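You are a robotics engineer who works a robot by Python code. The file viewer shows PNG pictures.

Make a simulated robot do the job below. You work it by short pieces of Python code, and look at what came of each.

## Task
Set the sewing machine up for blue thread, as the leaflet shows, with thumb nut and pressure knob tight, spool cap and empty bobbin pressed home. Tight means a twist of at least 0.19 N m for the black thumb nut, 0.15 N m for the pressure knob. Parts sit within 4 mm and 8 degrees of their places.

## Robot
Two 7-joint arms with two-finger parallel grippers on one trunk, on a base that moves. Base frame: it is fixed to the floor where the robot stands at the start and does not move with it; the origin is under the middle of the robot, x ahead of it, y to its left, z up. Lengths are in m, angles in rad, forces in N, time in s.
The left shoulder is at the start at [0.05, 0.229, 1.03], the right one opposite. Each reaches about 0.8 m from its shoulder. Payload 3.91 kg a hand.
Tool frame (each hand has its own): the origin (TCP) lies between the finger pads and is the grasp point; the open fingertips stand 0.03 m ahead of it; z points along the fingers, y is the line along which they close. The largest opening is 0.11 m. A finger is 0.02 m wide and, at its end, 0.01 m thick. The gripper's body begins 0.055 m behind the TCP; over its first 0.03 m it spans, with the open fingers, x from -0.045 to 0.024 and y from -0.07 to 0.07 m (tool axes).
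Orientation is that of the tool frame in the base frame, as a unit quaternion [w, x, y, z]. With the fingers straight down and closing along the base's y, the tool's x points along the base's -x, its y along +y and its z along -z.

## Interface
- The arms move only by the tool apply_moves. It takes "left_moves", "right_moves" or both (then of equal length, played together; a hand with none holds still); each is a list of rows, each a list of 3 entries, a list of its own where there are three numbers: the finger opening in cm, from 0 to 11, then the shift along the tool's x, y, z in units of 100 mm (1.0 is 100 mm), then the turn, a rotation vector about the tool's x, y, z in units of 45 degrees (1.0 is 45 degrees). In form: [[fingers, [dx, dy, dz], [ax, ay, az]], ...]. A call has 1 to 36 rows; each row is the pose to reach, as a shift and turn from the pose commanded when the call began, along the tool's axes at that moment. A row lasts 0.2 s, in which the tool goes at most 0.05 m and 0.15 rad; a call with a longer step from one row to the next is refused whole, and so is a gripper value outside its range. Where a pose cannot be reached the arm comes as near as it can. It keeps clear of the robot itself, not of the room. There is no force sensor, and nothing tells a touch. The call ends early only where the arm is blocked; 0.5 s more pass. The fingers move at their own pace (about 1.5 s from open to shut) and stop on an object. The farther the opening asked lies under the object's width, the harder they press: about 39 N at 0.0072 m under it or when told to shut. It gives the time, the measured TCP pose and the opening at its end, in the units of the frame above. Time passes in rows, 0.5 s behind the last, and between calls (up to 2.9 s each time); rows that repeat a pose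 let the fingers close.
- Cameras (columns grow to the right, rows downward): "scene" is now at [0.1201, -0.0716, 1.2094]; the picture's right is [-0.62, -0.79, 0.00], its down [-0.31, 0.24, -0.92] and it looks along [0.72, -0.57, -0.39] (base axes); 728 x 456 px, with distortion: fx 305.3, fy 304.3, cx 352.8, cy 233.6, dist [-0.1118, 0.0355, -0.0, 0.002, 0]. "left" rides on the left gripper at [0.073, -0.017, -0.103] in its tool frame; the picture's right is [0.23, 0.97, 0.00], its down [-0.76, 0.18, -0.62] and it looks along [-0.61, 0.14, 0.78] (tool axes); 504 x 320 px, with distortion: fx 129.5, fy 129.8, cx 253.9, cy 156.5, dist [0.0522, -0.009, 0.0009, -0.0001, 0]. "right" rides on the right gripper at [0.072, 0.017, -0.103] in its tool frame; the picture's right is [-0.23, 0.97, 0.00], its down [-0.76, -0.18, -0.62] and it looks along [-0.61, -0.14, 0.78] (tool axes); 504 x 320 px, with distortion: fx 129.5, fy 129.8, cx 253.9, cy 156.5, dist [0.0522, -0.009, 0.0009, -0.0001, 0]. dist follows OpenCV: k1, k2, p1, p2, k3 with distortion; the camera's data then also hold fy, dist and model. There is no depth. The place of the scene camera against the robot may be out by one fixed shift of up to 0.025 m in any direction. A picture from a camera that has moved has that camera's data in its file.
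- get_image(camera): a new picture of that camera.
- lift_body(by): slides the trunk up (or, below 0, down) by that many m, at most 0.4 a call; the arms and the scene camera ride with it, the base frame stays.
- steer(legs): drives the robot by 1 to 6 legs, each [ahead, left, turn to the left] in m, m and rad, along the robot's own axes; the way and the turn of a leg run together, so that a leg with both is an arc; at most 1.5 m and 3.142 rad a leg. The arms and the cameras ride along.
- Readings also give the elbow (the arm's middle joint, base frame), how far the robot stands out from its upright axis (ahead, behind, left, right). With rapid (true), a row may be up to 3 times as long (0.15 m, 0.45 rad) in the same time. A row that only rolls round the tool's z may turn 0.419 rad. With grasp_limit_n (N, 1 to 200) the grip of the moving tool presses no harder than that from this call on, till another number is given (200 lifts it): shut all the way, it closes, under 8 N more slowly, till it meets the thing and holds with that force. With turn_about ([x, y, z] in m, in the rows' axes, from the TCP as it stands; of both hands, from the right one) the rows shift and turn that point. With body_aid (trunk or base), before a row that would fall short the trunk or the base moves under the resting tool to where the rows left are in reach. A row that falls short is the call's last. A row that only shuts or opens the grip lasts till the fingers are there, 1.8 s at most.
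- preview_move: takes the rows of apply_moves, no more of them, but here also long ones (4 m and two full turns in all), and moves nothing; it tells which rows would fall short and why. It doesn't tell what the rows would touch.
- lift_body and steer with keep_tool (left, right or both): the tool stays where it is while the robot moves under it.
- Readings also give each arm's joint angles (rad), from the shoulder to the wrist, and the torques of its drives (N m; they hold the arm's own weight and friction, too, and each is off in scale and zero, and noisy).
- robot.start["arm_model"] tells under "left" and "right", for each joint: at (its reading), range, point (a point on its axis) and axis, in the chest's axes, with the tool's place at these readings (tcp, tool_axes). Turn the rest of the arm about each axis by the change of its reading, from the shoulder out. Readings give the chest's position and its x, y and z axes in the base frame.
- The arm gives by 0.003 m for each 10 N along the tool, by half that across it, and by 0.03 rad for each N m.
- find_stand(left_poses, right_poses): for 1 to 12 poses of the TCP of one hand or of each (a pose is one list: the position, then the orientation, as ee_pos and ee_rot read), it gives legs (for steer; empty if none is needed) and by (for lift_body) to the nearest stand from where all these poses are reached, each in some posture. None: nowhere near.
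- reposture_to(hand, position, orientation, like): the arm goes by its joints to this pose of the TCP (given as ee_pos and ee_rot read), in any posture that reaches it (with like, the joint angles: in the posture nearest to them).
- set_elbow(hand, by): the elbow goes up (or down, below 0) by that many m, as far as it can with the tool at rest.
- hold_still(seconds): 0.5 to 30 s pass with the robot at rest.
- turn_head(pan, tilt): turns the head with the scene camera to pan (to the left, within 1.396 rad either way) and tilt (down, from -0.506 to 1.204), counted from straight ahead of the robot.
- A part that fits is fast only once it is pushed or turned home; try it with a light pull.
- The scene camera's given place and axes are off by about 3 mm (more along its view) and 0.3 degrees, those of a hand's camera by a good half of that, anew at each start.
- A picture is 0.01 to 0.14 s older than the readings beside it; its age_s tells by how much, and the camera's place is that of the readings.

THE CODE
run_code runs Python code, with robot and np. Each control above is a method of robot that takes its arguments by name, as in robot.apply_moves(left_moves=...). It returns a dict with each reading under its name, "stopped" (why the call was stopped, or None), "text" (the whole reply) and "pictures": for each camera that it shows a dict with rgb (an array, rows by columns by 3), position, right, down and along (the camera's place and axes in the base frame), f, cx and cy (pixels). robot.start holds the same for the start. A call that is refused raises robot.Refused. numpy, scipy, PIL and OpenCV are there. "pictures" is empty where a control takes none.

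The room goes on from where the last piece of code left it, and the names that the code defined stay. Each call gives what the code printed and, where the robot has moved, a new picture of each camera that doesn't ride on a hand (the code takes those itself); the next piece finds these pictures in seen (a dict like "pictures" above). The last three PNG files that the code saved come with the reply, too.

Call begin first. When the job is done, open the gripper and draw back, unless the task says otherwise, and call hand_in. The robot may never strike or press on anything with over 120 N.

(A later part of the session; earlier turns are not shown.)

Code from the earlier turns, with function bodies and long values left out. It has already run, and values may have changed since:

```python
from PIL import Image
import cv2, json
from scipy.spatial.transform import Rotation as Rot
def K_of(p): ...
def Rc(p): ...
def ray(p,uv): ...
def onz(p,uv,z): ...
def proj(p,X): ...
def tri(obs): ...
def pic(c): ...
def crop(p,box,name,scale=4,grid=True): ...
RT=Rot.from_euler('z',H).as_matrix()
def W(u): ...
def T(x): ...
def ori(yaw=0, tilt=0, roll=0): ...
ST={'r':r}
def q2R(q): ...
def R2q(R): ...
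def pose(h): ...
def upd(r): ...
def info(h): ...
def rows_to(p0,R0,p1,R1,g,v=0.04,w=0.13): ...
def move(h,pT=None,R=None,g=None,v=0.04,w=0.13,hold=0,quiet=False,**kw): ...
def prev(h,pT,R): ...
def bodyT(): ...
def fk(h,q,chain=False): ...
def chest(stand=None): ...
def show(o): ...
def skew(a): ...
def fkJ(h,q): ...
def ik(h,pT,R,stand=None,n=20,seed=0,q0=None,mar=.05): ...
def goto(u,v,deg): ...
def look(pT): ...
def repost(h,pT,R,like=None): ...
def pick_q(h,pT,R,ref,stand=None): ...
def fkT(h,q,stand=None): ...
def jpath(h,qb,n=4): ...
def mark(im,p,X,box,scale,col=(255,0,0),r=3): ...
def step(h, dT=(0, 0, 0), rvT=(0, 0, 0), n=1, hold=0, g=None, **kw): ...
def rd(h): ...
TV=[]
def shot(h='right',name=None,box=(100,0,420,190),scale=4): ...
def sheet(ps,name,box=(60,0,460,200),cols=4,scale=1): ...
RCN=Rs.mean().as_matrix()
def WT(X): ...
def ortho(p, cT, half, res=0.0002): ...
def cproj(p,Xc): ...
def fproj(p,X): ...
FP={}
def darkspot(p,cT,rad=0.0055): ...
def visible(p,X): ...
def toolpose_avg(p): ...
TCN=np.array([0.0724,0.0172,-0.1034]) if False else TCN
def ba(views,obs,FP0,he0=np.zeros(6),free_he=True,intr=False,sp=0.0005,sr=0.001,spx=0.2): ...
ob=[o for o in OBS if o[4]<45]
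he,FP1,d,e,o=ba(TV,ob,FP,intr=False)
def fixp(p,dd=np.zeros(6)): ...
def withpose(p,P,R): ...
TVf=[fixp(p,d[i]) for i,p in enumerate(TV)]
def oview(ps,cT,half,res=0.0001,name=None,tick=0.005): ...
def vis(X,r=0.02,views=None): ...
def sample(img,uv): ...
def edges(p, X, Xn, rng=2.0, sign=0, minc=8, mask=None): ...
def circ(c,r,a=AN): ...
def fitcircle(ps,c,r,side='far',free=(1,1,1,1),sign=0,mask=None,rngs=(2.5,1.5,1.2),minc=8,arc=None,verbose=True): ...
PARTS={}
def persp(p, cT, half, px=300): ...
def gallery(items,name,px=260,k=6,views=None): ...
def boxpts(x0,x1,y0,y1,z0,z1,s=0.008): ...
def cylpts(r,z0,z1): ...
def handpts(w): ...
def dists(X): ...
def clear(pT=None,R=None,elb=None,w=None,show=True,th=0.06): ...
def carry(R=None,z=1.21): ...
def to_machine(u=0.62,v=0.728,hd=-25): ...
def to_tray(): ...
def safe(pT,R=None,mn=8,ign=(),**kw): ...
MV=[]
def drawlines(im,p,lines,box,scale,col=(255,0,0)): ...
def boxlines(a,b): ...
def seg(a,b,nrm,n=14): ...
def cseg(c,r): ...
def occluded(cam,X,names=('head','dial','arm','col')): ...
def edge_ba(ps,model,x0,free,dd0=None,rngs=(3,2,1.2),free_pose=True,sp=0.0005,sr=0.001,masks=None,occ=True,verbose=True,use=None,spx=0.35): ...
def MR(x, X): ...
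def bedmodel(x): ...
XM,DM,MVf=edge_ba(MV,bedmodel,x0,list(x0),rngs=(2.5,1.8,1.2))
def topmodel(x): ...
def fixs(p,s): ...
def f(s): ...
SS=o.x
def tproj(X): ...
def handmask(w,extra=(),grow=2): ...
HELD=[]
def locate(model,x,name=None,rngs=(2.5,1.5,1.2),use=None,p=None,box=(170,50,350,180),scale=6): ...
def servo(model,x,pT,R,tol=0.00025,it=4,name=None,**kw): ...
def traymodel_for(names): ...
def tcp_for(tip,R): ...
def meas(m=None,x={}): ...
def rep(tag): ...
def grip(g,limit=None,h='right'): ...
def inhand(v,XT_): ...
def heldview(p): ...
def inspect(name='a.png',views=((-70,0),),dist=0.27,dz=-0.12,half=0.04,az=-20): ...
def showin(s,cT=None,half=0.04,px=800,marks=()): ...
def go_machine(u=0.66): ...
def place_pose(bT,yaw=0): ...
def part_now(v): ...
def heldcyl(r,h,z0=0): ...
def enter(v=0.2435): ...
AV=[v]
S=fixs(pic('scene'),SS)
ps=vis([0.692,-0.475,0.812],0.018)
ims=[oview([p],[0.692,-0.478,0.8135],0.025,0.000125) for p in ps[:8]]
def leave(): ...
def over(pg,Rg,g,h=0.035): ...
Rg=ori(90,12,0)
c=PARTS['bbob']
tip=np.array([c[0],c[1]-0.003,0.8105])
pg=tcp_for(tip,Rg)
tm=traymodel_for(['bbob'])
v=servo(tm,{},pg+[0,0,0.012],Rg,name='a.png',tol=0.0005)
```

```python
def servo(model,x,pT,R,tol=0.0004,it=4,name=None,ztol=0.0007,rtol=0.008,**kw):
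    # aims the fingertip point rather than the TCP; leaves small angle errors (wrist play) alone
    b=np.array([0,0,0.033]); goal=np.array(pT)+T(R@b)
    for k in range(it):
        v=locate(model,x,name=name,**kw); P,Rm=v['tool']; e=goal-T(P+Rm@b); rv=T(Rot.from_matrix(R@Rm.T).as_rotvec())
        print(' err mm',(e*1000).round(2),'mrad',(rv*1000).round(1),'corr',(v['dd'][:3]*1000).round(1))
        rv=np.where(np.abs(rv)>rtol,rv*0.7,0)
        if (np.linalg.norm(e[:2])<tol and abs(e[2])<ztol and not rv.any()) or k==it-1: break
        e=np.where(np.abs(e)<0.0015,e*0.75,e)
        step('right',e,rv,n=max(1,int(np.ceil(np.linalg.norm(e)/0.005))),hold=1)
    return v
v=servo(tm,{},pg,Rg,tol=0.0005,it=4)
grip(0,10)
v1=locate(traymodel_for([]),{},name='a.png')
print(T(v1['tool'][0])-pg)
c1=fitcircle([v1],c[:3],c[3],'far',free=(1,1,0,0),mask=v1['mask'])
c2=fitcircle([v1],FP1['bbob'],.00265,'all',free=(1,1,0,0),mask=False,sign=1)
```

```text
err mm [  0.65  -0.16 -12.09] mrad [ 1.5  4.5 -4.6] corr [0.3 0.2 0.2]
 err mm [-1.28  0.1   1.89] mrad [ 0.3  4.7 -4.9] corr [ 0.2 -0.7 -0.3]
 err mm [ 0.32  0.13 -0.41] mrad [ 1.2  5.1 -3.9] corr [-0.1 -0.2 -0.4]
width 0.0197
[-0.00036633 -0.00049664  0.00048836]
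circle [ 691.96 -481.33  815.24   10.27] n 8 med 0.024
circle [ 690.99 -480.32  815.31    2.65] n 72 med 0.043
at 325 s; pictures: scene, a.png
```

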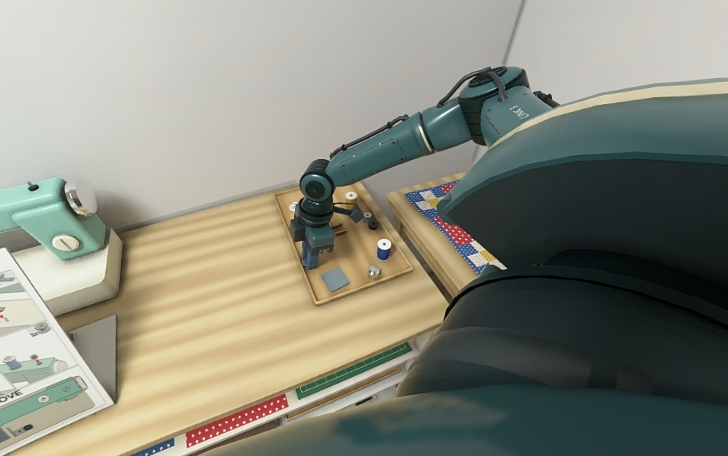

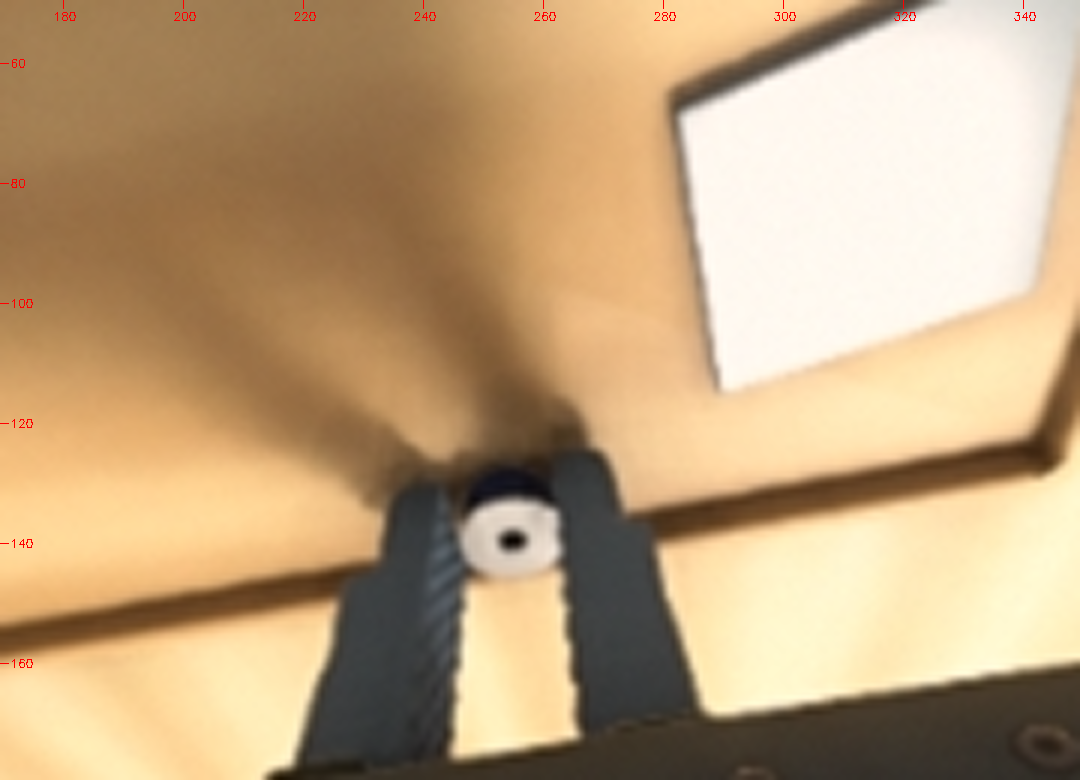

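```python
def Rz(d): return Rot.from_euler('z',d,degrees=True).as_matrix()
IH={'b':inhand(v1,[c2[0],c2[1],.805]),'R':v1['tool'][1].T@RT@Rz(90)}; print(IH['b']*1000)
def chk_hole(h,r_):
    p=shot(); hv=heldview(p); return fitcircle([hv],[0,0,h],r_,'all',free=(1,1,0,0),mask=False,sign=1)
step('right',(0,-0.002,0.03),n=5,hold=1)
chk_hole(.0103,.00265)
move('right',[0.68,-0.52,1.0],ori(20,12,0),quiet=True)
upd(robot.lift_body(by=0.06))
I1=inspect(views=((-80,0),))
Image.fromarray(showin(I1[0],half=0.03)).save('a.png'); info('right')
chk_hole(.0103,.00265)
```

```text
[-2.11242556  0.45610527 36.59893837]
circle [ 0.03  0.01 10.3   2.65] n 72 med 0.048
elev 23.0 dist 0.279
right T [ 0.5504 -0.3099  1.3631] z [ 0.064 -0.204 -0.977] y [0.959 0.283 0.004] w 0.0197 q [ 2.53  0.36 -1.99  1.55  2.35 -1.81  2.74] elb [ 0.492 -0.565  1.52 ]
circle [-0.22 -0.21 10.3   2.65] n 72 med 0.088
at 334 s; pictures: scene, a.png
```

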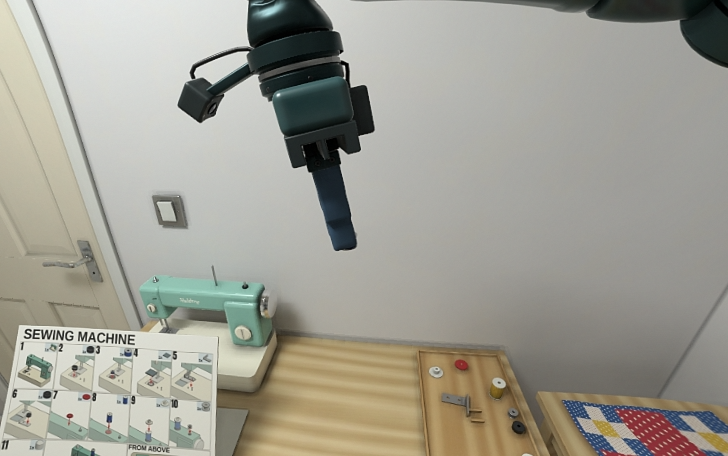

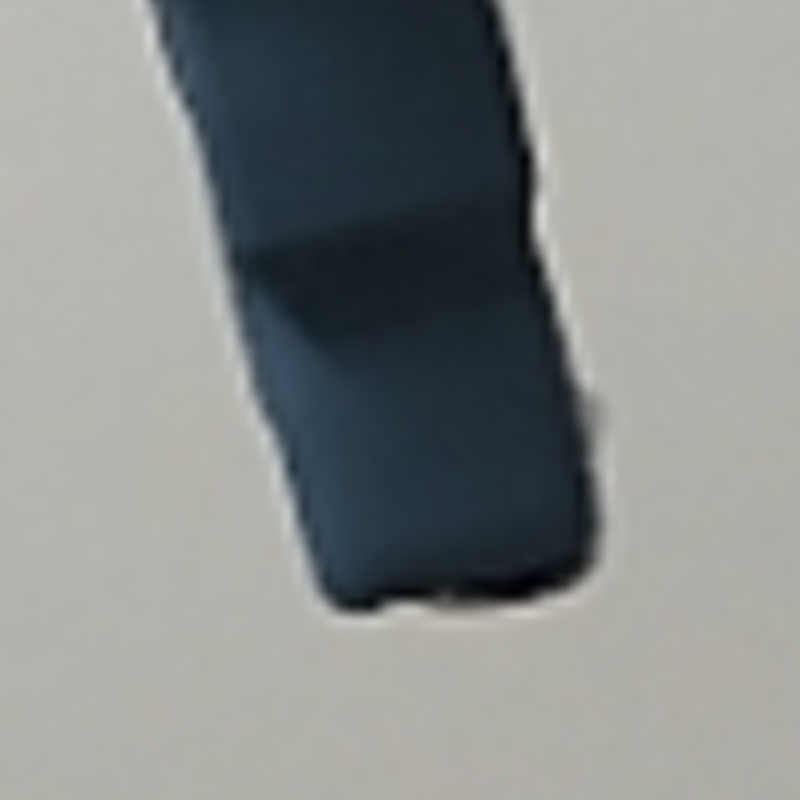

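```python
carry(ori(10,12,0)); go_machine(); look([0.85,0.2,0.92])
chk_hole(.0103,.00265)
HELD[:]=heldcyl(.0105,.0105)
enter()
CT=np.array([.8374,.2433,0])
pp,Rp=place_pose(CT+[0,0,0.862]); print(pp,T(Rp[:,2]))
safe(pp+[-0.012,0,0.02],Rp,mn=7,quiet=True)
safe(pp,Rp,mn=6,hold=1);clear()
v=servo(bedmodel,XM,pp,Rp,tol=0.0005,name='a.png')
print(part_now(v)); clear()
```

```text
right T [ 0.6375 -0.5641  1.2079] z [ 0.203  0.033 -0.979] y [-0.171  0.985 -0.002] w 0.0197 q [ 2.4   1.49 -2.03  2.15  1.66 -1.72  0.92] elb [ 0.459 -0.821  1.31 ]
body (array([ 0.12 , -0.379]), np.float64(24.5), 1.2833) [0.395, 0.295, 0.439, 0.6]
body (array([0.096, 0.752]), np.float64(-24.8), 1.2828) [0.395, 0.295, 0.439, 0.6]
body (array([0.66 , 0.752]), np.float64(-24.6), 1.2817) [0.395, 0.295, 0.439, 0.6]
body (array([0.666, 0.725]), np.float64(-24.4), 1.2827) [0.395, 0.295, 0.439, 0.6]
right T [0.8313 0.2284 1.2083] z [ 0.156 -0.135 -0.978] y [ 0.648  0.762 -0.002] w 0.0197 q [ 2.4   1.49 -2.03  2.15  1.66 -1.72  0.92] elb [0.517 0.199 1.31 ]
clear mm {}
circle [-0.06 -0.12 10.3   2.65] n 72 med 0.062
off by 0.0032 0.003
clear mm {'leaf': 28, 'head': 33, 'tpin': 37, 'arm': 38, 'dial': 42}
[0.82763219 0.24271971 0.89733279] [ 0.21053646  0.00308959 -0.97758112]
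right T [0.8278 0.2428 0.8968] z [ 0.208 -0.003 -0.978] y [-0.007  1.    -0.005] w 0.0197 q [ 1.48  1.38 -2.18  1.98  1.13 -0.75  0.35] elb [0.554 0.19  1.262]
clear mm {'dial': 13, 'tpin': 14, 'head': 23, 'fore_leaf': 25, 'arm': 27, 'leaf': 45}
 err mm [0.28 0.71 0.67] mrad [ 5.6 -3.  -2.9] corr [-1.4 -0.3 -0.3]
 err mm [ 0.37 -0.05  0.66] mrad [ 4.8 -3.7 -3.1] corr [-0.5 -0.8  0.1]
(array([0.83701736, 0.24334379, 0.86132471]), array([0.00371817, 0.00477634, 0.99998168]))
clear mm {'dial': 13, 'tpin': 15, 'head': 23, 'fore_leaf': 25, 'arm': 28, 'leaf': 44}
at 361 s; pictures: scene, a.png
```

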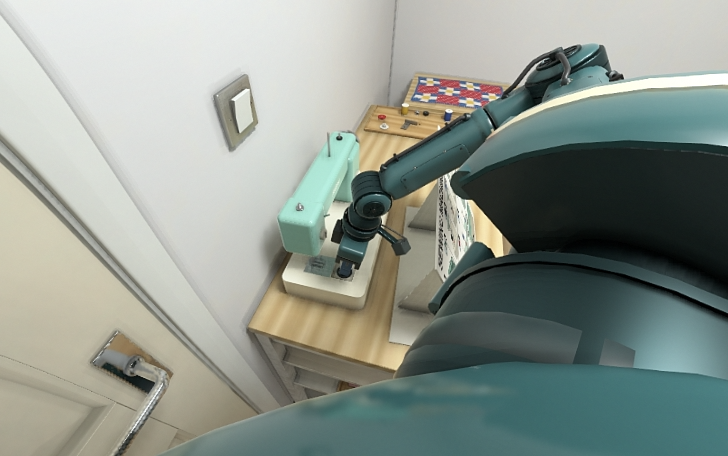

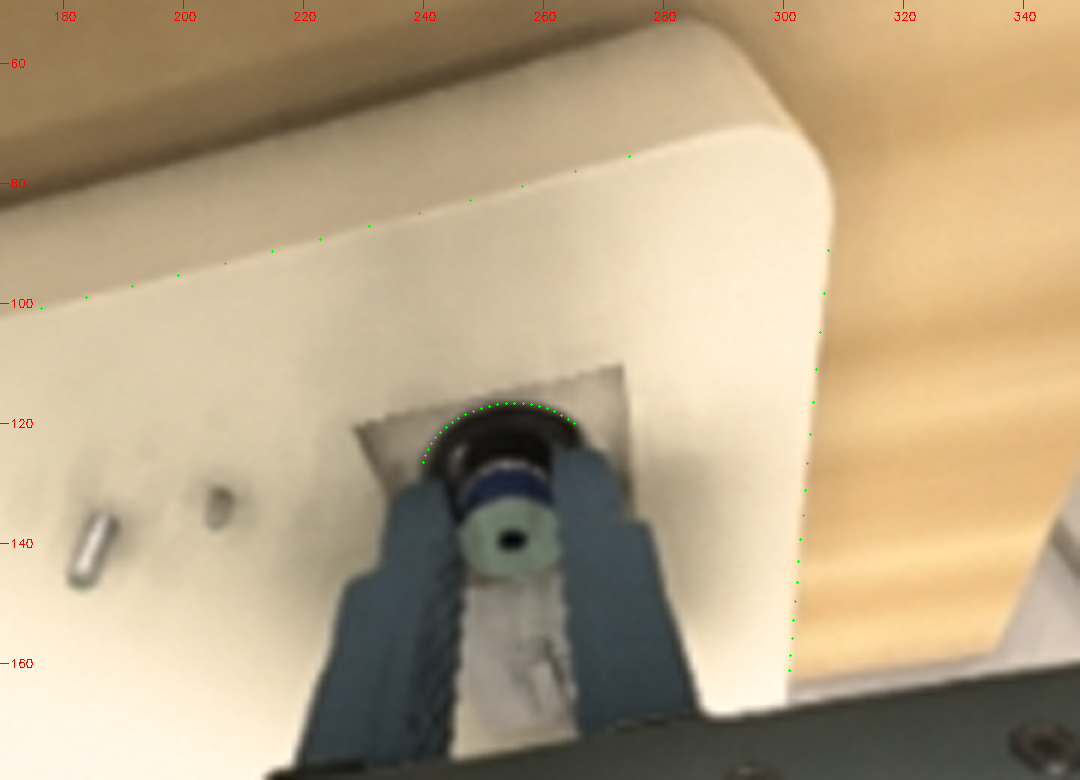

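```python
pp,Rp=place_pose(CT+[0,0,0.8503])
step('right',(0.0003,0,-0.006),n=3,hold=1)
v=servo(bedmodel,XM,pp,Rp,tol=0.0007,it=3)
print(part_now(v)); clear()
chk_hole(.0103,.00265)
grip(2.6); HELD[:]=[]
step('right',(-0.003,0,0.012),n=3,hold=1)
v=locate(bedmodel,XM,name='a.png'); AV=[v]
safe([0.815,0.2435,0.93],ori(0,6,0),hold=1,g=8)
v=locate(bedmodel,XM); AV.append(v)
safe([0.81,0.2435,0.99],ori(0,4,0),hold=1)
v=locate(bedmodel,XM); AV.append(v)
S=fixs(pic('scene'),SS)
Image.fromarray(np.hstack([persp(p,[0.8374,0.2435,0.853],0.035,400)[0] for p in AV+[S]])).save('b.png')
fitcircle(AV+[S],[.8374,.2435,.852],.0103,'all',mask=False,free=(1,1,1,0),sign=-1)
```

```text
err mm [-0.04 -0.72 -4.25] mrad [ 4.7 -4.5 -3.8] corr [-0.7  0.1  0.2]
 err mm [-0.29  0.08 -0.39] mrad [ 4.2 -2.1 -3.9] corr [-0.6 -0.4 -0.2]
(array([0.83767679, 0.24322195, 0.85067823]), array([0.00208927, 0.00419038, 0.99998904]))
clear mm {'dial': 13, 'tpin': 16, 'fore_leaf': 20, 'head': 22, 'arm': 28, 'leaf': 50}
circle [-0.08 -0.14 10.3   2.65] n 72 med 0.054
width 0.0258
right T [0.8136 0.2429 0.9314] z [ 0.101  0.004 -0.995] y [0.001 1.    0.004] w 0.0768 q [ 1.54  1.44 -2.12  2.05  1.25 -0.97  0.28] elb [0.538 0.195 1.275]
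right T [0.81   0.2451 0.9915] z [ 0.075 -0.002 -0.997] y [ 0.001  1.    -0.002] w 0.0798 q [ 1.64  1.52 -2.01  2.15  1.34 -1.19  0.24] elb [0.516 0.2   1.275]
circle [837.38 242.98 852.18  10.3 ] n 288 med 0.098
at 367 s; pictures: scene, a.png, b.png
```

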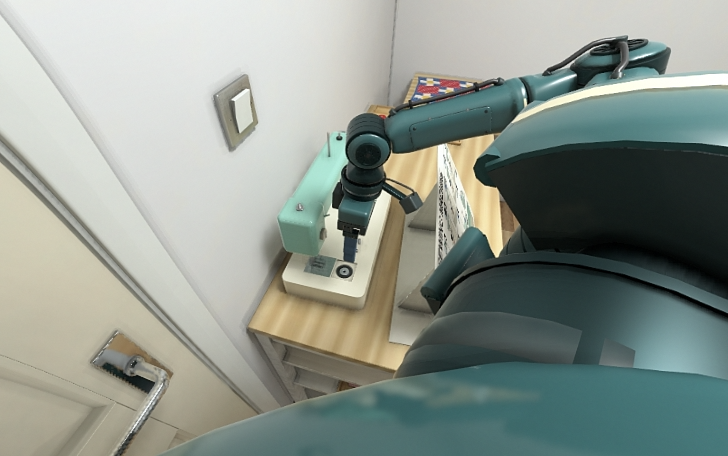

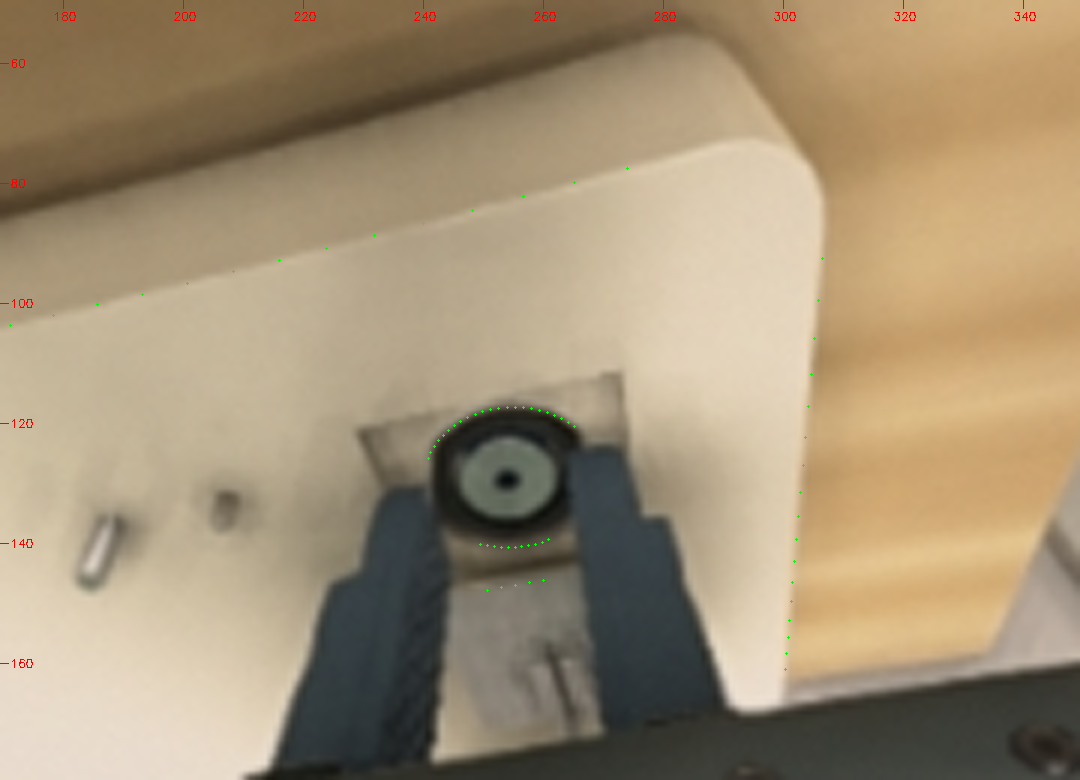

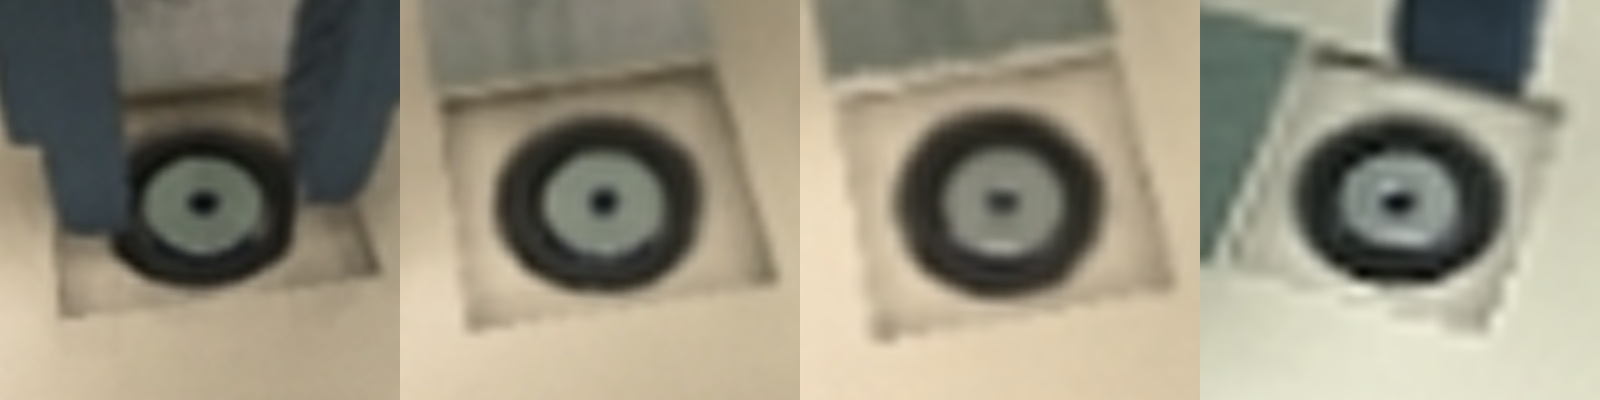

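```python
def rectsegs(cu,cv,ang,a,b,z,m=0.003,n=14):
    # a: half length along local x, b: along local y
    R=Rz(np.degrees(ang)); o=np.array([cu,cv,z]); out={}
    for nm,p0,p1,nr in (('x+',(a,-b+m),(a,b-m),(1,0)),('x-',(-a,-b+m),(-a,b-m),(-1,0)),('y+',(-a+m,b),(a-m,b),(0,1)),('y-',(-a+m,-b),(a-m,-b),(0,-1))):
        out[nm]=seg(o+R@[*p0,0],o+R@[*p1,0],R@[*nr,0],n)
    return out
def covermodel(x):
    C={n:(*s,0,'far',8) for n,s in rectsegs(x['cu'],x['cv'],x['ang'],x['a'],x['b'],x['z']).items()}
    return C
xc=dict(cu=.628,cv=-.523,ang=-0.11,a=.0245,b=.0225,z=.808)
heTV,_,DT,_,_=ba(TV,ob,FP,intr=False)
XC,_,_=edge_ba(TV,covermodel,xc,list(xc),dd0=DT,free_pose=False,occ=False,rngs=(2.5,1.5,1.2))
ps=vis([.628,-.523,.808],0.03); oview(ps,[.628,-.523,XC['z']],0.04,0.0001,'a.png')
def recmodel(x):
    return {n:(*s,1,'all',3) for n,s in rectsegs(x['ru'],x['rv'],XM['psi'],x['ra'],x['rb'],XM['zb']).items()}
xr=dict(ru=.8375,rv=.2435,ra=.0235,rb=.0255)
idx=[11,12,13,15,16,17]
XR,_,_=edge_ba([MV[i] for i in idx],recmodel,xr,list(xr),dd0=DM[idx],free_pose=False,rngs=(1.5,1.2))
```

```text
{'cu': (np.float64(628.2), np.float64(0.05)), 'cv': (np.float64(-523.86), np.float64(0.04)), 'ang': (np.float64(121.02), np.float64(2.11)), 'a': (np.float64(24.54), np.float64(0.06)), 'b': (np.float64(23.91), np.float64(0.05)), 'z': (np.float64(807.59), np.float64(0.16))}
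med res 0.127 n [0, 18, 28, 0, 0, 0, 33, 42, 42, 24, 17, 27, 28, 26, 11, 27, 42, 0, 0, 3, 24]
{'ru': (np.float64(837.25), np.float64(0.05)), 'rv': (np.float64(243.42), np.float64(0.04)), 'ra': (np.float64(23.51), np.float64(0.05)), 'rb': (np.float64(25.66), np.float64(0.04))}
med res 0.15 n [52, 52, 43, 33, 56, 41]
at 367 s; pictures: a.png
```

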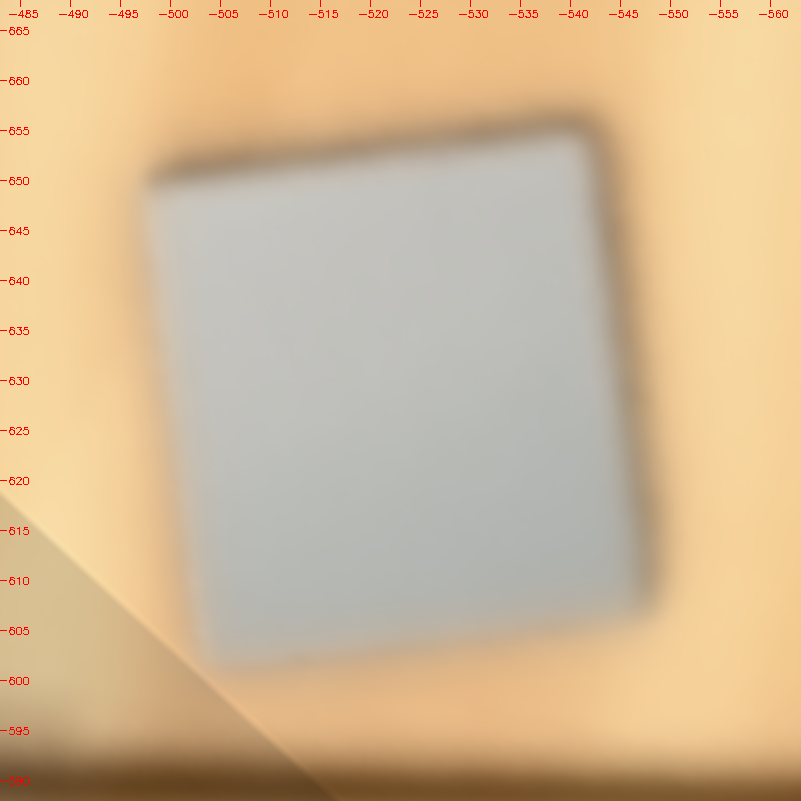

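```python
def chroma(p,a=2,b=0,k=400):
    q=dict(p); im=p['rgb'].astype(float)+5; g=np.clip((im[...,a]/im[...,b]-0.45)*k,0,255); q['rgb']=np.dstack([g]*3).astype(np.uint8); return q
def covermodel(x): return {n:(*s,-1,'far',8) for n,s in rectsegs(x['cu'],x['cv'],x['ang'],x['a'],x['b'],x['z']).items()}
xc=dict(cu=.6282,cv=-.5226,ang=0.114,a=.0246,b=.0223,z=.808)
XC,_,_=edge_ba([chroma(p) for p in TV],covermodel,xc,list(xc),dd0=DT,free_pose=False,occ=False,rngs=(1.5,1.2))
gallery([([0.628,-0.523,0.807],0.04)],'a.png',views=[chroma(p) for p in TVf])
```

```text
{'cu': (np.float64(628.12), np.float64(0.04)), 'cv': (np.float64(-522.59), np.float64(0.05)), 'ang': (np.float64(124.16), np.float64(2.15)), 'a': (np.float64(24.62), np.float64(0.06)), 'b': (np.float64(22.58), np.float64(0.06)), 'z': (np.float64(806.78), np.float64(0.16))}
med res 0.121 n [0, 20, 28, 0, 0, 0, 42, 42, 28, 10, 14, 28, 28, 28, 11, 28, 42, 0, 0, 3, 24]
at 367 s; pictures: a.png
```

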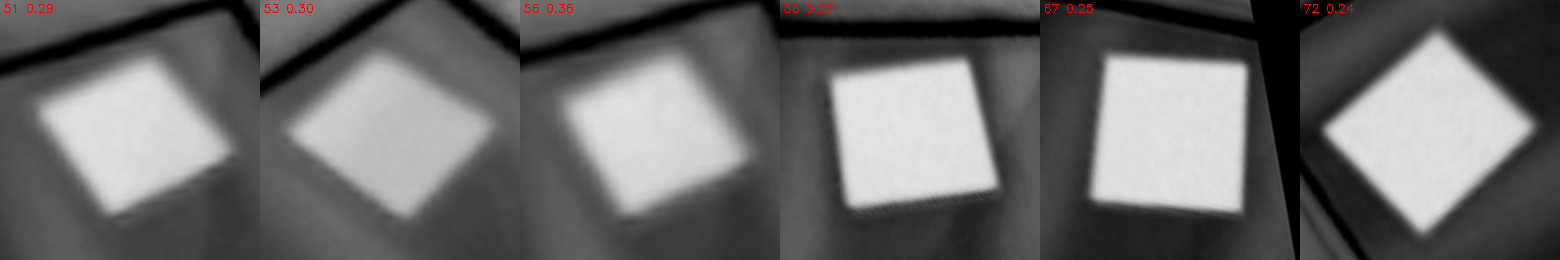

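```python
import inspect as _insp
_edges=edges
def edges(p,X,Xn,rng=2.0,sign=0,minc=8,mask=None):
    if abs(sign)==2: return _edges(chroma(p),X,Xn,rng,sign//2,minc,mask)
    return _edges(p,X,Xn,rng,sign,minc,mask)
XC['ang']=0.122; XC['z']=0.8072
def tray2(names,cover=True):
    m0=traymodel_for(names)
    def m(x):
        C=m0(x)
        if cover: C.update({n:(*s,-2,'far',8) for n,s in rectsegs(XC['cu'],XC['cv'],XC['ang'],XC['a'],XC['b'],XC['z']).items()})
        return C
    return m
leave()
yc=90+np.degrees(XC['ang']); Rg=ori(yc,3.5,0)
fw=Rz(yc)@[1,0,0]
tip=np.array([XC['cu'],XC['cv'],0.8062])-0.0115*fw; pg=tcp_for(tip,Rg); print(tip)
over(pg,Rg,5.3,h=0.03)
tm=tray2(['bspool','nut','ebob'])
v=servo(tm,{},pg+[0,0,0.014],Rg,name='a.png',tol=0.0004)
```

```text
right T [0.83   0.2302 1.2079] z [ 0.169 -0.056 -0.984] y [0.341 0.94  0.005] w 0.0798 q [ 1.93  1.51 -1.54  2.12  1.7  -1.73  0.54] elb [0.518 0.199 1.296]
body (array([0.663, 0.76 ]), np.float64(-24.3), 1.2828) [0.393, 0.295, 0.439, 0.598]
body (array([0.105, 0.761]), np.float64(23.3), 1.2832) [0.393, 0.295, 0.439, 0.599]
body (array([ 0.093, -0.378]), np.float64(23.1), 1.2825) [0.393, 0.295, 0.439, 0.598]
body (array([ 0.147, -0.38 ]), np.float64(24.8), 1.2826) [0.393, 0.295, 0.439, 0.599]
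[ 0.62951682 -0.53400421  0.8062    ]
off by 0.0037 0.007
right T [ 0.6302 -0.5355  0.8664] z [-0.007  0.056 -0.998] y [-0.992 -0.125  0.   ] w 0.0526 q [ 1.35  1.25 -1.92  1.91  1.33 -1.03 -0.54] elb [ 0.514 -0.785  1.199]
 err mm [ -0.91  -0.81 -14.96] mrad [ 1.3 -0.9 -3.5] corr [ 0.7 -0.3 -0.4]
 err mm [-0.9   0.23 -0.3 ] mrad [ 2.3 -0.7 -2.2] corr [ 1.3 -0.2 -0.1]
 err mm [-0.19 -0.18  0.  ] mrad [ 1.8  0.2 -2.5] corr [ 0.3 -0.5  0.1]
at 394 s; pictures: scene, a.png
```

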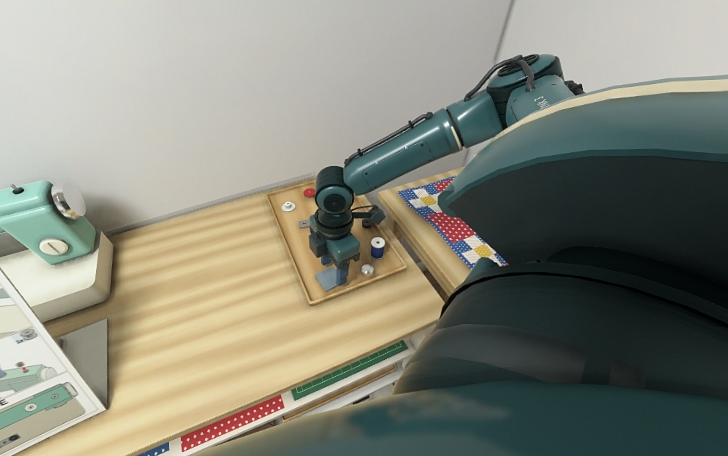

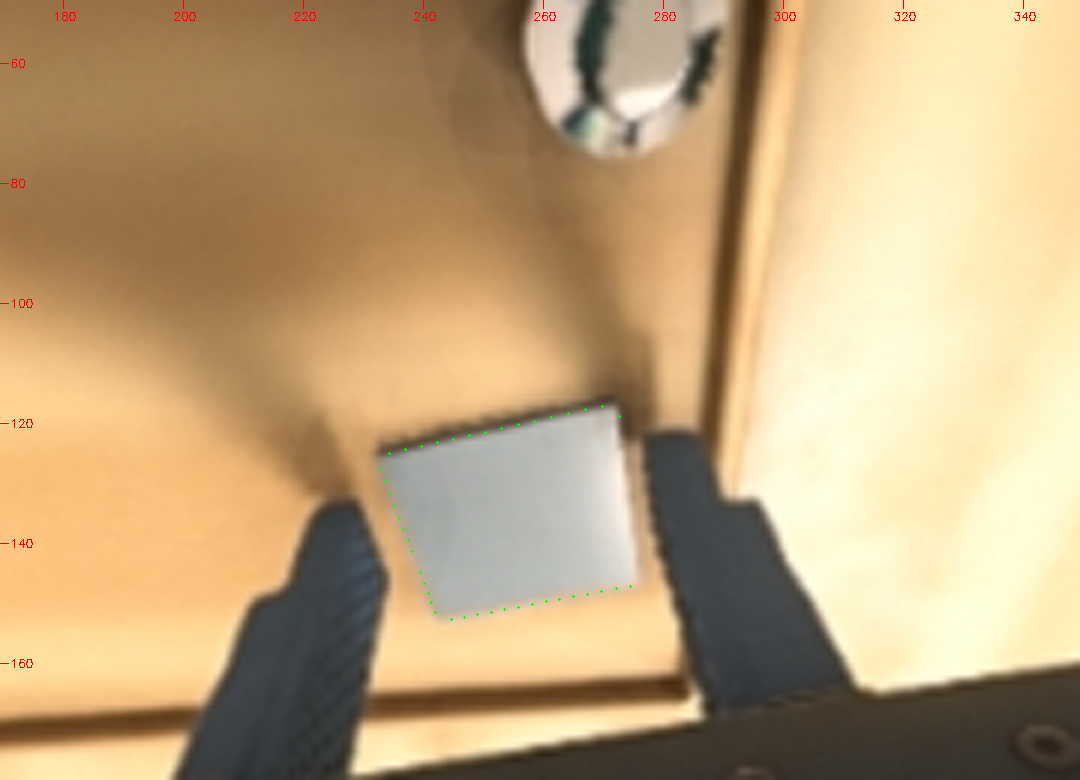

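```python
def footprint(im,cT,half,res,tip,R,w,col=(255,0,0)):
    hu,hv=(half,half) if np.isscalar(half) else half
    for s in (1,-1):
        X=np.array([tip+T(R@np.array([x,s*(w/2+y),0])) for x,y in ((-.01,0),(.01,0),(.01,.01),(-.01,.01))])
        uv=np.stack([(cT[1]+hv-X[:,1])/res,(cT[0]+hu-X[:,0])/res],1)
        cv2.polylines(im,[np.round(uv).astype(np.int32)],True,col,1)
ims=[]
for p,z in ((v,0.805),(v,0.815),(TVf[2],0.815)):
    cT=[0.62,-0.54,z]; im=oview([p],cT,0.05,0.0002,tick=0.01); footprint(im,cT,0.05,0.0002,tip,Rg,0.0526); ims.append(im)
Image.fromarray(np.hstack(ims)).save('a.png')
```

```text
at 394 s; pictures: a.png
```

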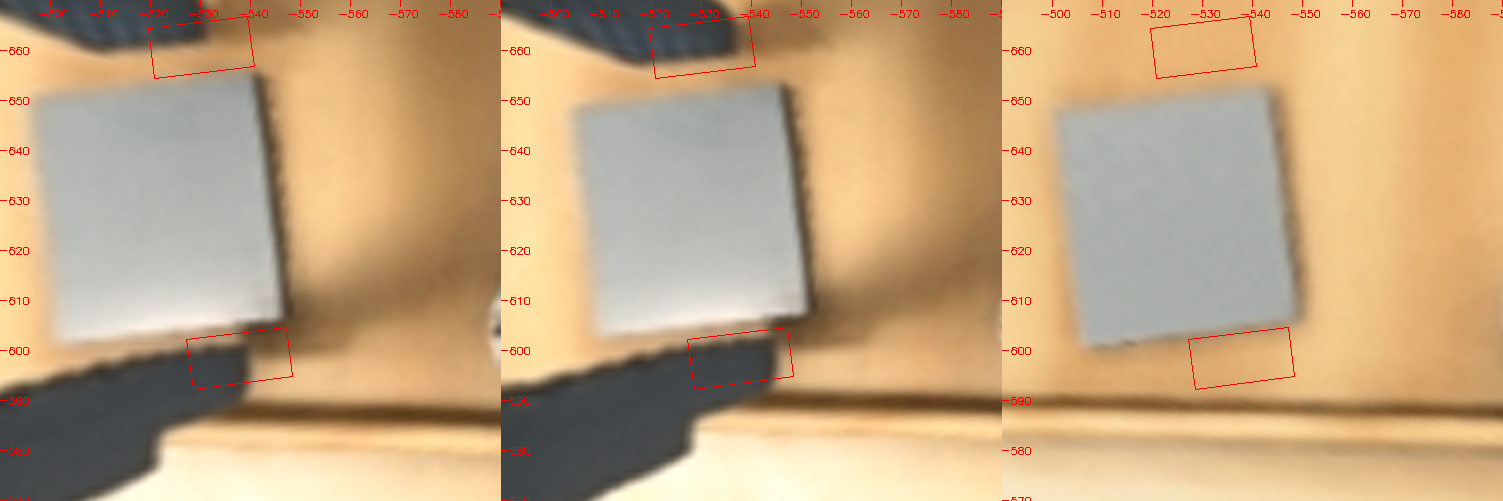

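```python
def tipnow(v): P,R=v['tool']; return T(P+R@np.array([0,0,0.03]))
v=servo(tm,{},pg+[0,0,0.0035],Rg,tol=0.0005,it=3)
def torq(n=4):
    o=[]
    for i in range(n):
        step('right'); o.append(ST['r']['right_joint torques'])
    return np.mean(o,0)
cum=0
for k in range(7):
    v=locate(tm,{}); print(round(cum*1000,1),(tipnow(v)*1000).round(2),np.round(ST['r']['right_joint torques'],2))
    if k<6: step('right',(0,0,-0.001),hold=1); cum-=0.001
```

```text
err mm [ -0.18  -0.17 -10.51] mrad [ 1.8  0.2 -2.5] corr [ 0.2 -0.5  0.2]
 err mm [ 1.35  0.1  -0.78] mrad [ 1.9 -0.7 -3.3] corr [-0.   0.2  0.2]
 err mm [-0.26  0.53  0.43] mrad [ 1.7  0.  -2. ] corr [-0.   0.4 -0.1]
0 [ 629.67 -534.57  809.33] [ 8.59  1.06  4.15  0.78  0.08  0.11 -0.03]
-1.0 [ 629.75 -534.22  808.06] [ 8.6   1.3   4.24  0.68  0.    0.12 -0.03]
-2.0 [ 628.46 -534.06  807.24] [ 8.66  1.14  4.03  1.01 -0.04  0.12  0.06]
-3.0 [ 628.8  -534.73  805.9 ] [ 8.51  1.18  4.39  0.72  0.11  0.08 -0.02]
-4.0 [ 628.83 -534.72  805.84] [7.95 1.06 3.74 0.4  0.01 0.27 0.01]
-5.0 [ 628.87 -534.67  805.81] [8.44 1.22 3.68 0.87 0.05 0.1  0.02]
-6.0 [ 628.85 -534.64  805.82] [ 7.79  0.96  3.35  0.94 -0.08  0.14  0.04]
at 399 s; pictures: scene
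```

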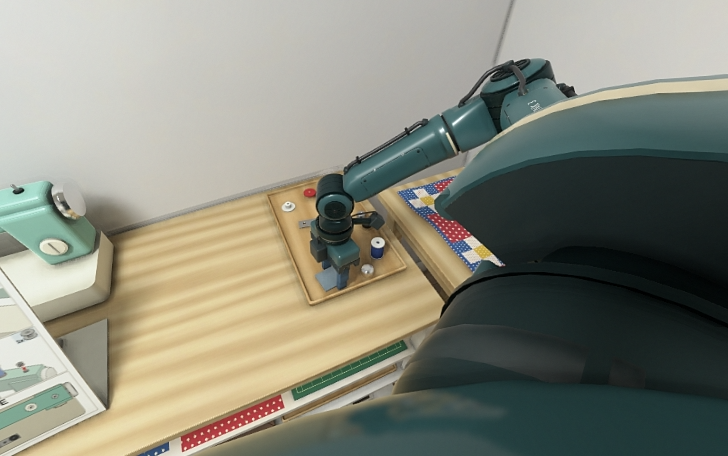

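```python
step('right',(0,0,0.0027),hold=2)
v=locate(tm,{}); print((tipnow(v)*1000).round(2),(tip*1000).round(2))
grip(0,12)
v1=locate(tm,{},name='a.png'); print((tipnow(v1)*1000).round(2))
```

```text
[ 629.18 -535.05  805.39] [ 629.52 -534.    806.2 ]
width 0.0495
[ 629.04 -535.19  805.46]
at 401 s; pictures: scene, a.png
```

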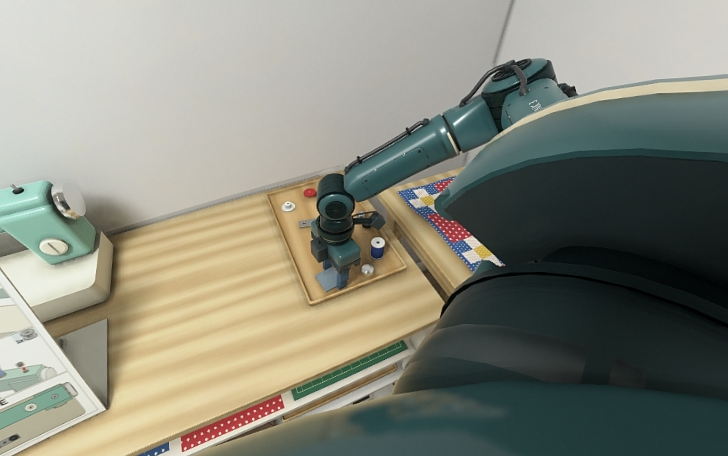

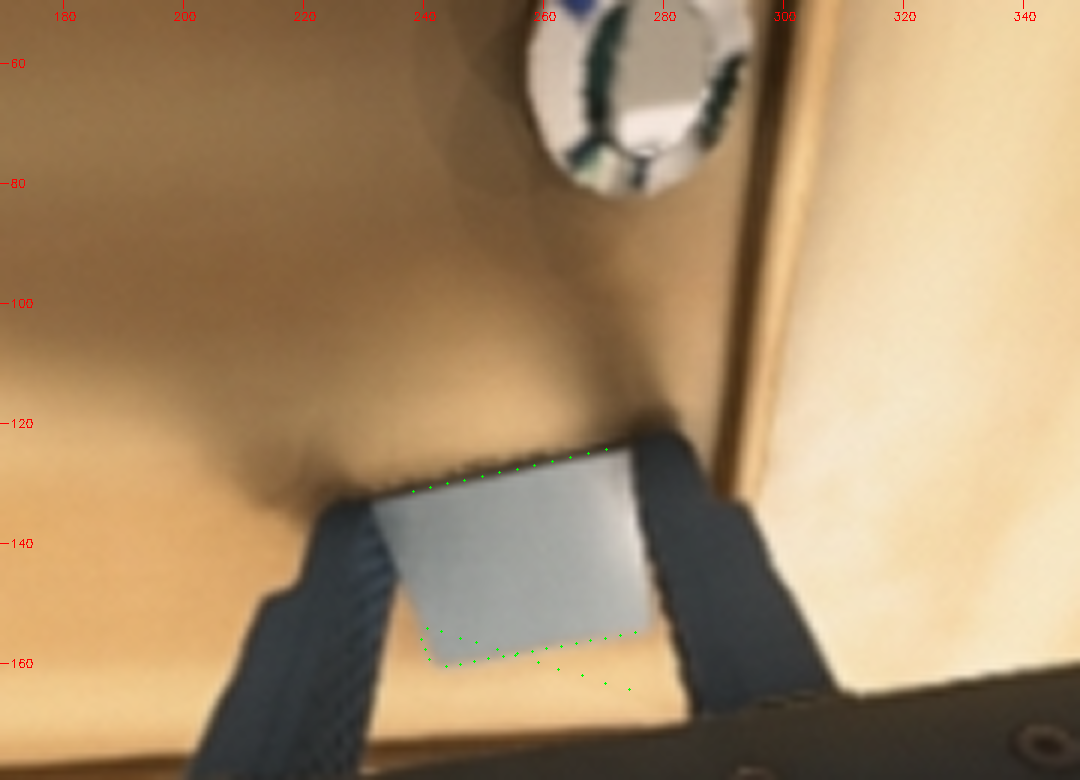

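```python
IH={'b':inhand(v1,[XC['cu'],XC['cv'],.8048]),'R':v1['tool'][1].T@RT@Rz(yc)}; print(IH['b']*1000)
def fit_held(model,x0,free,p=None,mask=None,rngs=(1.5,1.2)):
    p=p or shot(); hv=heldview(p); q=dict(hv); q['pose']=hv['tool']
    # make toolpose_avg return the virtual pose
    P,R=hv['tool']; q['position']=P+R@TCN; q['right'],q['down'],q['along']=(R@RCN).T
    M=handmask(p['w'],grow=1) if mask is None else mask
    x,_,vv=edge_ba([q],model,x0,free,free_pose=False,occ=False,masks=[M],rngs=rngs)
    return x,vv[0]
def heldcover(x):
    C={n:(*s,-2,'all',8) for n,s in rectsegs(x['cu'],x['cv'],x['ang'],.02255,.0246,.0024,n=24,m=.002).items()}
    X,Xn=C['x-'][:2]; C['x-']=(X,Xn,-1,'all',8)     # near edge: top face against the dark side
    return C
xh=dict(cu=0.,cv=0.,ang=0.)
xa,_=fit_held(heldcover,xh,list(xh),p=v1)
step('right',(0,0,0.006),n=4,hold=1)
xa,_=fit_held(heldcover,xh,list(xh))
step('right',(0,0,0.03),n=5,hold=1)
xa,hv=fit_held(heldcover,xh,list(xh)); crop(hv,(200,100,310,175),'a.png',9); print(ST['r']['right_gripper_width'])
```

```text
[-12.56151543  -0.65278189  31.39647988]
{'cu': (np.float64(0.58), np.float64(0.1)), 'cv': (np.float64(1.28), np.float64(0.19)), 'ang': (np.float64(-6.63), np.float64(6.1))}
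med res 0.178 n [55]
{'cu': (np.float64(0.28), np.float64(0.1)), 'cv': (np.float64(1.34), np.float64(0.2)), 'ang': (np.float64(-12.0), np.float64(6.22))}
med res 0.208 n [55]
{'cu': (np.float64(0.62), np.float64(0.1)), 'cv': (np.float64(0.53), np.float64(0.27)), 'ang': (np.float64(-31.97), np.float64(6.63))}
med res 0.189 n [51]
0.0495
at 403 s; pictures: scene, a.png
```

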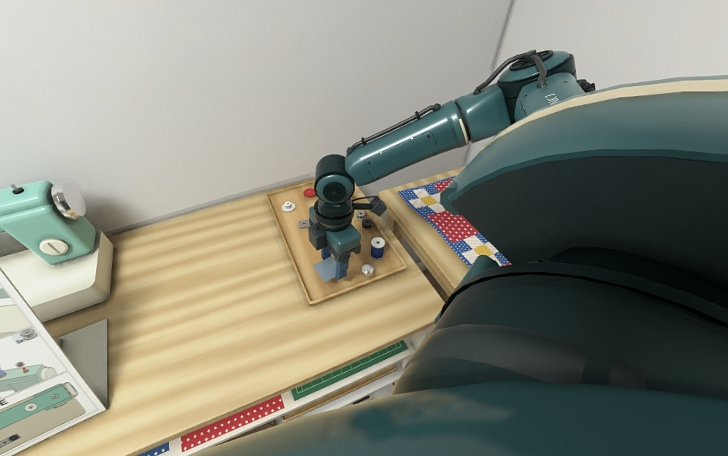

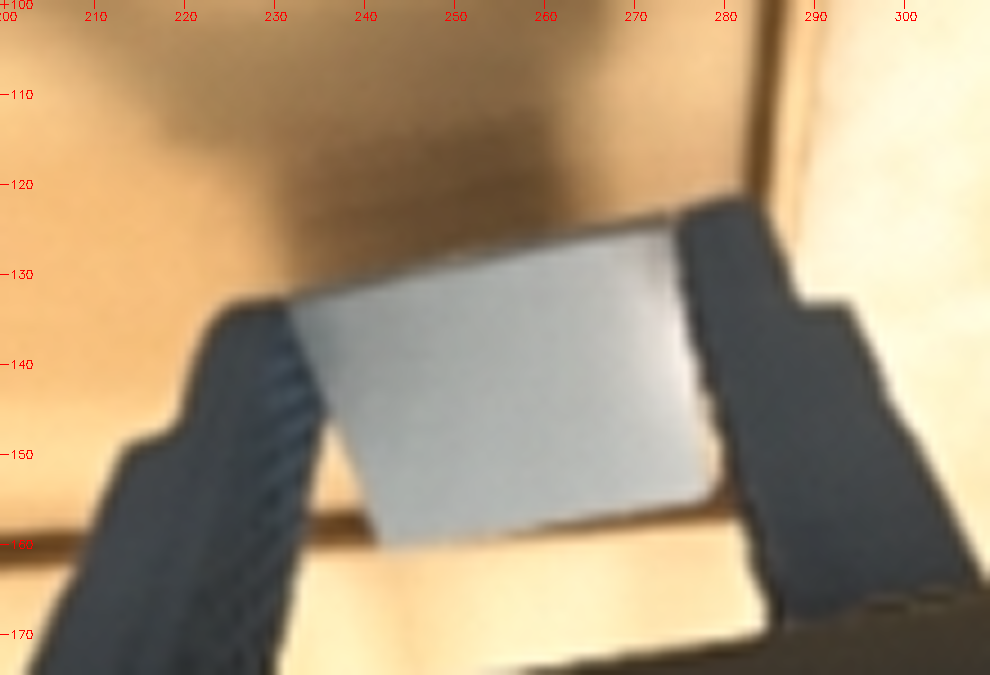

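```python
# the pads square the cover up with the tool: redefine its frame accordingly
Rh=(RT.T@ori(0,3.5,0)).T
print('frame diff mrad',Rot.from_matrix(IH['R'].T@Rh).as_rotvec()*1000)
IH['b']=np.array([-0.0130,0.0002,0.0314])
move('right',[0.63,-0.50,0.93],Rg,quiet=True,v=0.02)
move('right',[0.66,-0.33,0.95],ori(40,3.5,0),quiet=True,hold=1)
xa,hv=fit_held(heldcover,xh,list(xh))
im=oview([hv],[0,0,0.0024],0.035,0.0001)
def drawo(im,cT,half,res,X,col=(255,0,0),closed=True):
    hu,hv_=(half,half) if np.isscalar(half) else half; X=np.array(X)
    uv=np.stack([(cT[1]+hv_-X[:,1])/res,(cT[0]+hu-X[:,0])/res],1); cv2.polylines(im,[np.round(uv*16).astype(np.int32)],closed,col,1,cv2.LINE_AA,4)
drawo(im,[0,0],0.035,0.0001,[[.02255,.0246],[.02255,-.0246],[-.02255,-.0246],[-.02255,.0246]]); Image.fromarray(im).save('b.png')
move('right',[0.66,-0.45,1.05],ori(20,3.5,0),quiet=True)
upd(robot.lift_body(by=0.06))
I1=inspect(views=((-80,0),))
Image.fromarray(showin(I1[0],half=0.05)).save('a.png'); info('right')
```

```text
frame diff mrad [0.99622299 2.65615392 2.56915327]
{'cu': (np.float64(-1.2), np.float64(0.14)), 'cv': (np.float64(1.7), np.float64(0.18)), 'ang': (np.float64(-18.41), np.float64(7.03))}
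med res 0.082 n [34]
off by 0.0038 0.003
off by 0.0034 0.006
elev 23.1 dist 0.28
right T [ 0.5546 -0.3296  1.3632] z [ 0.012 -0.058 -0.998] y [ 0.965  0.264 -0.004] w 0.0495 q [ 2.45  0.51 -1.86  1.62  2.31 -1.78  2.79] elb [ 0.514 -0.611  1.494]
at 414 s; pictures: scene, b.png, a.png
```

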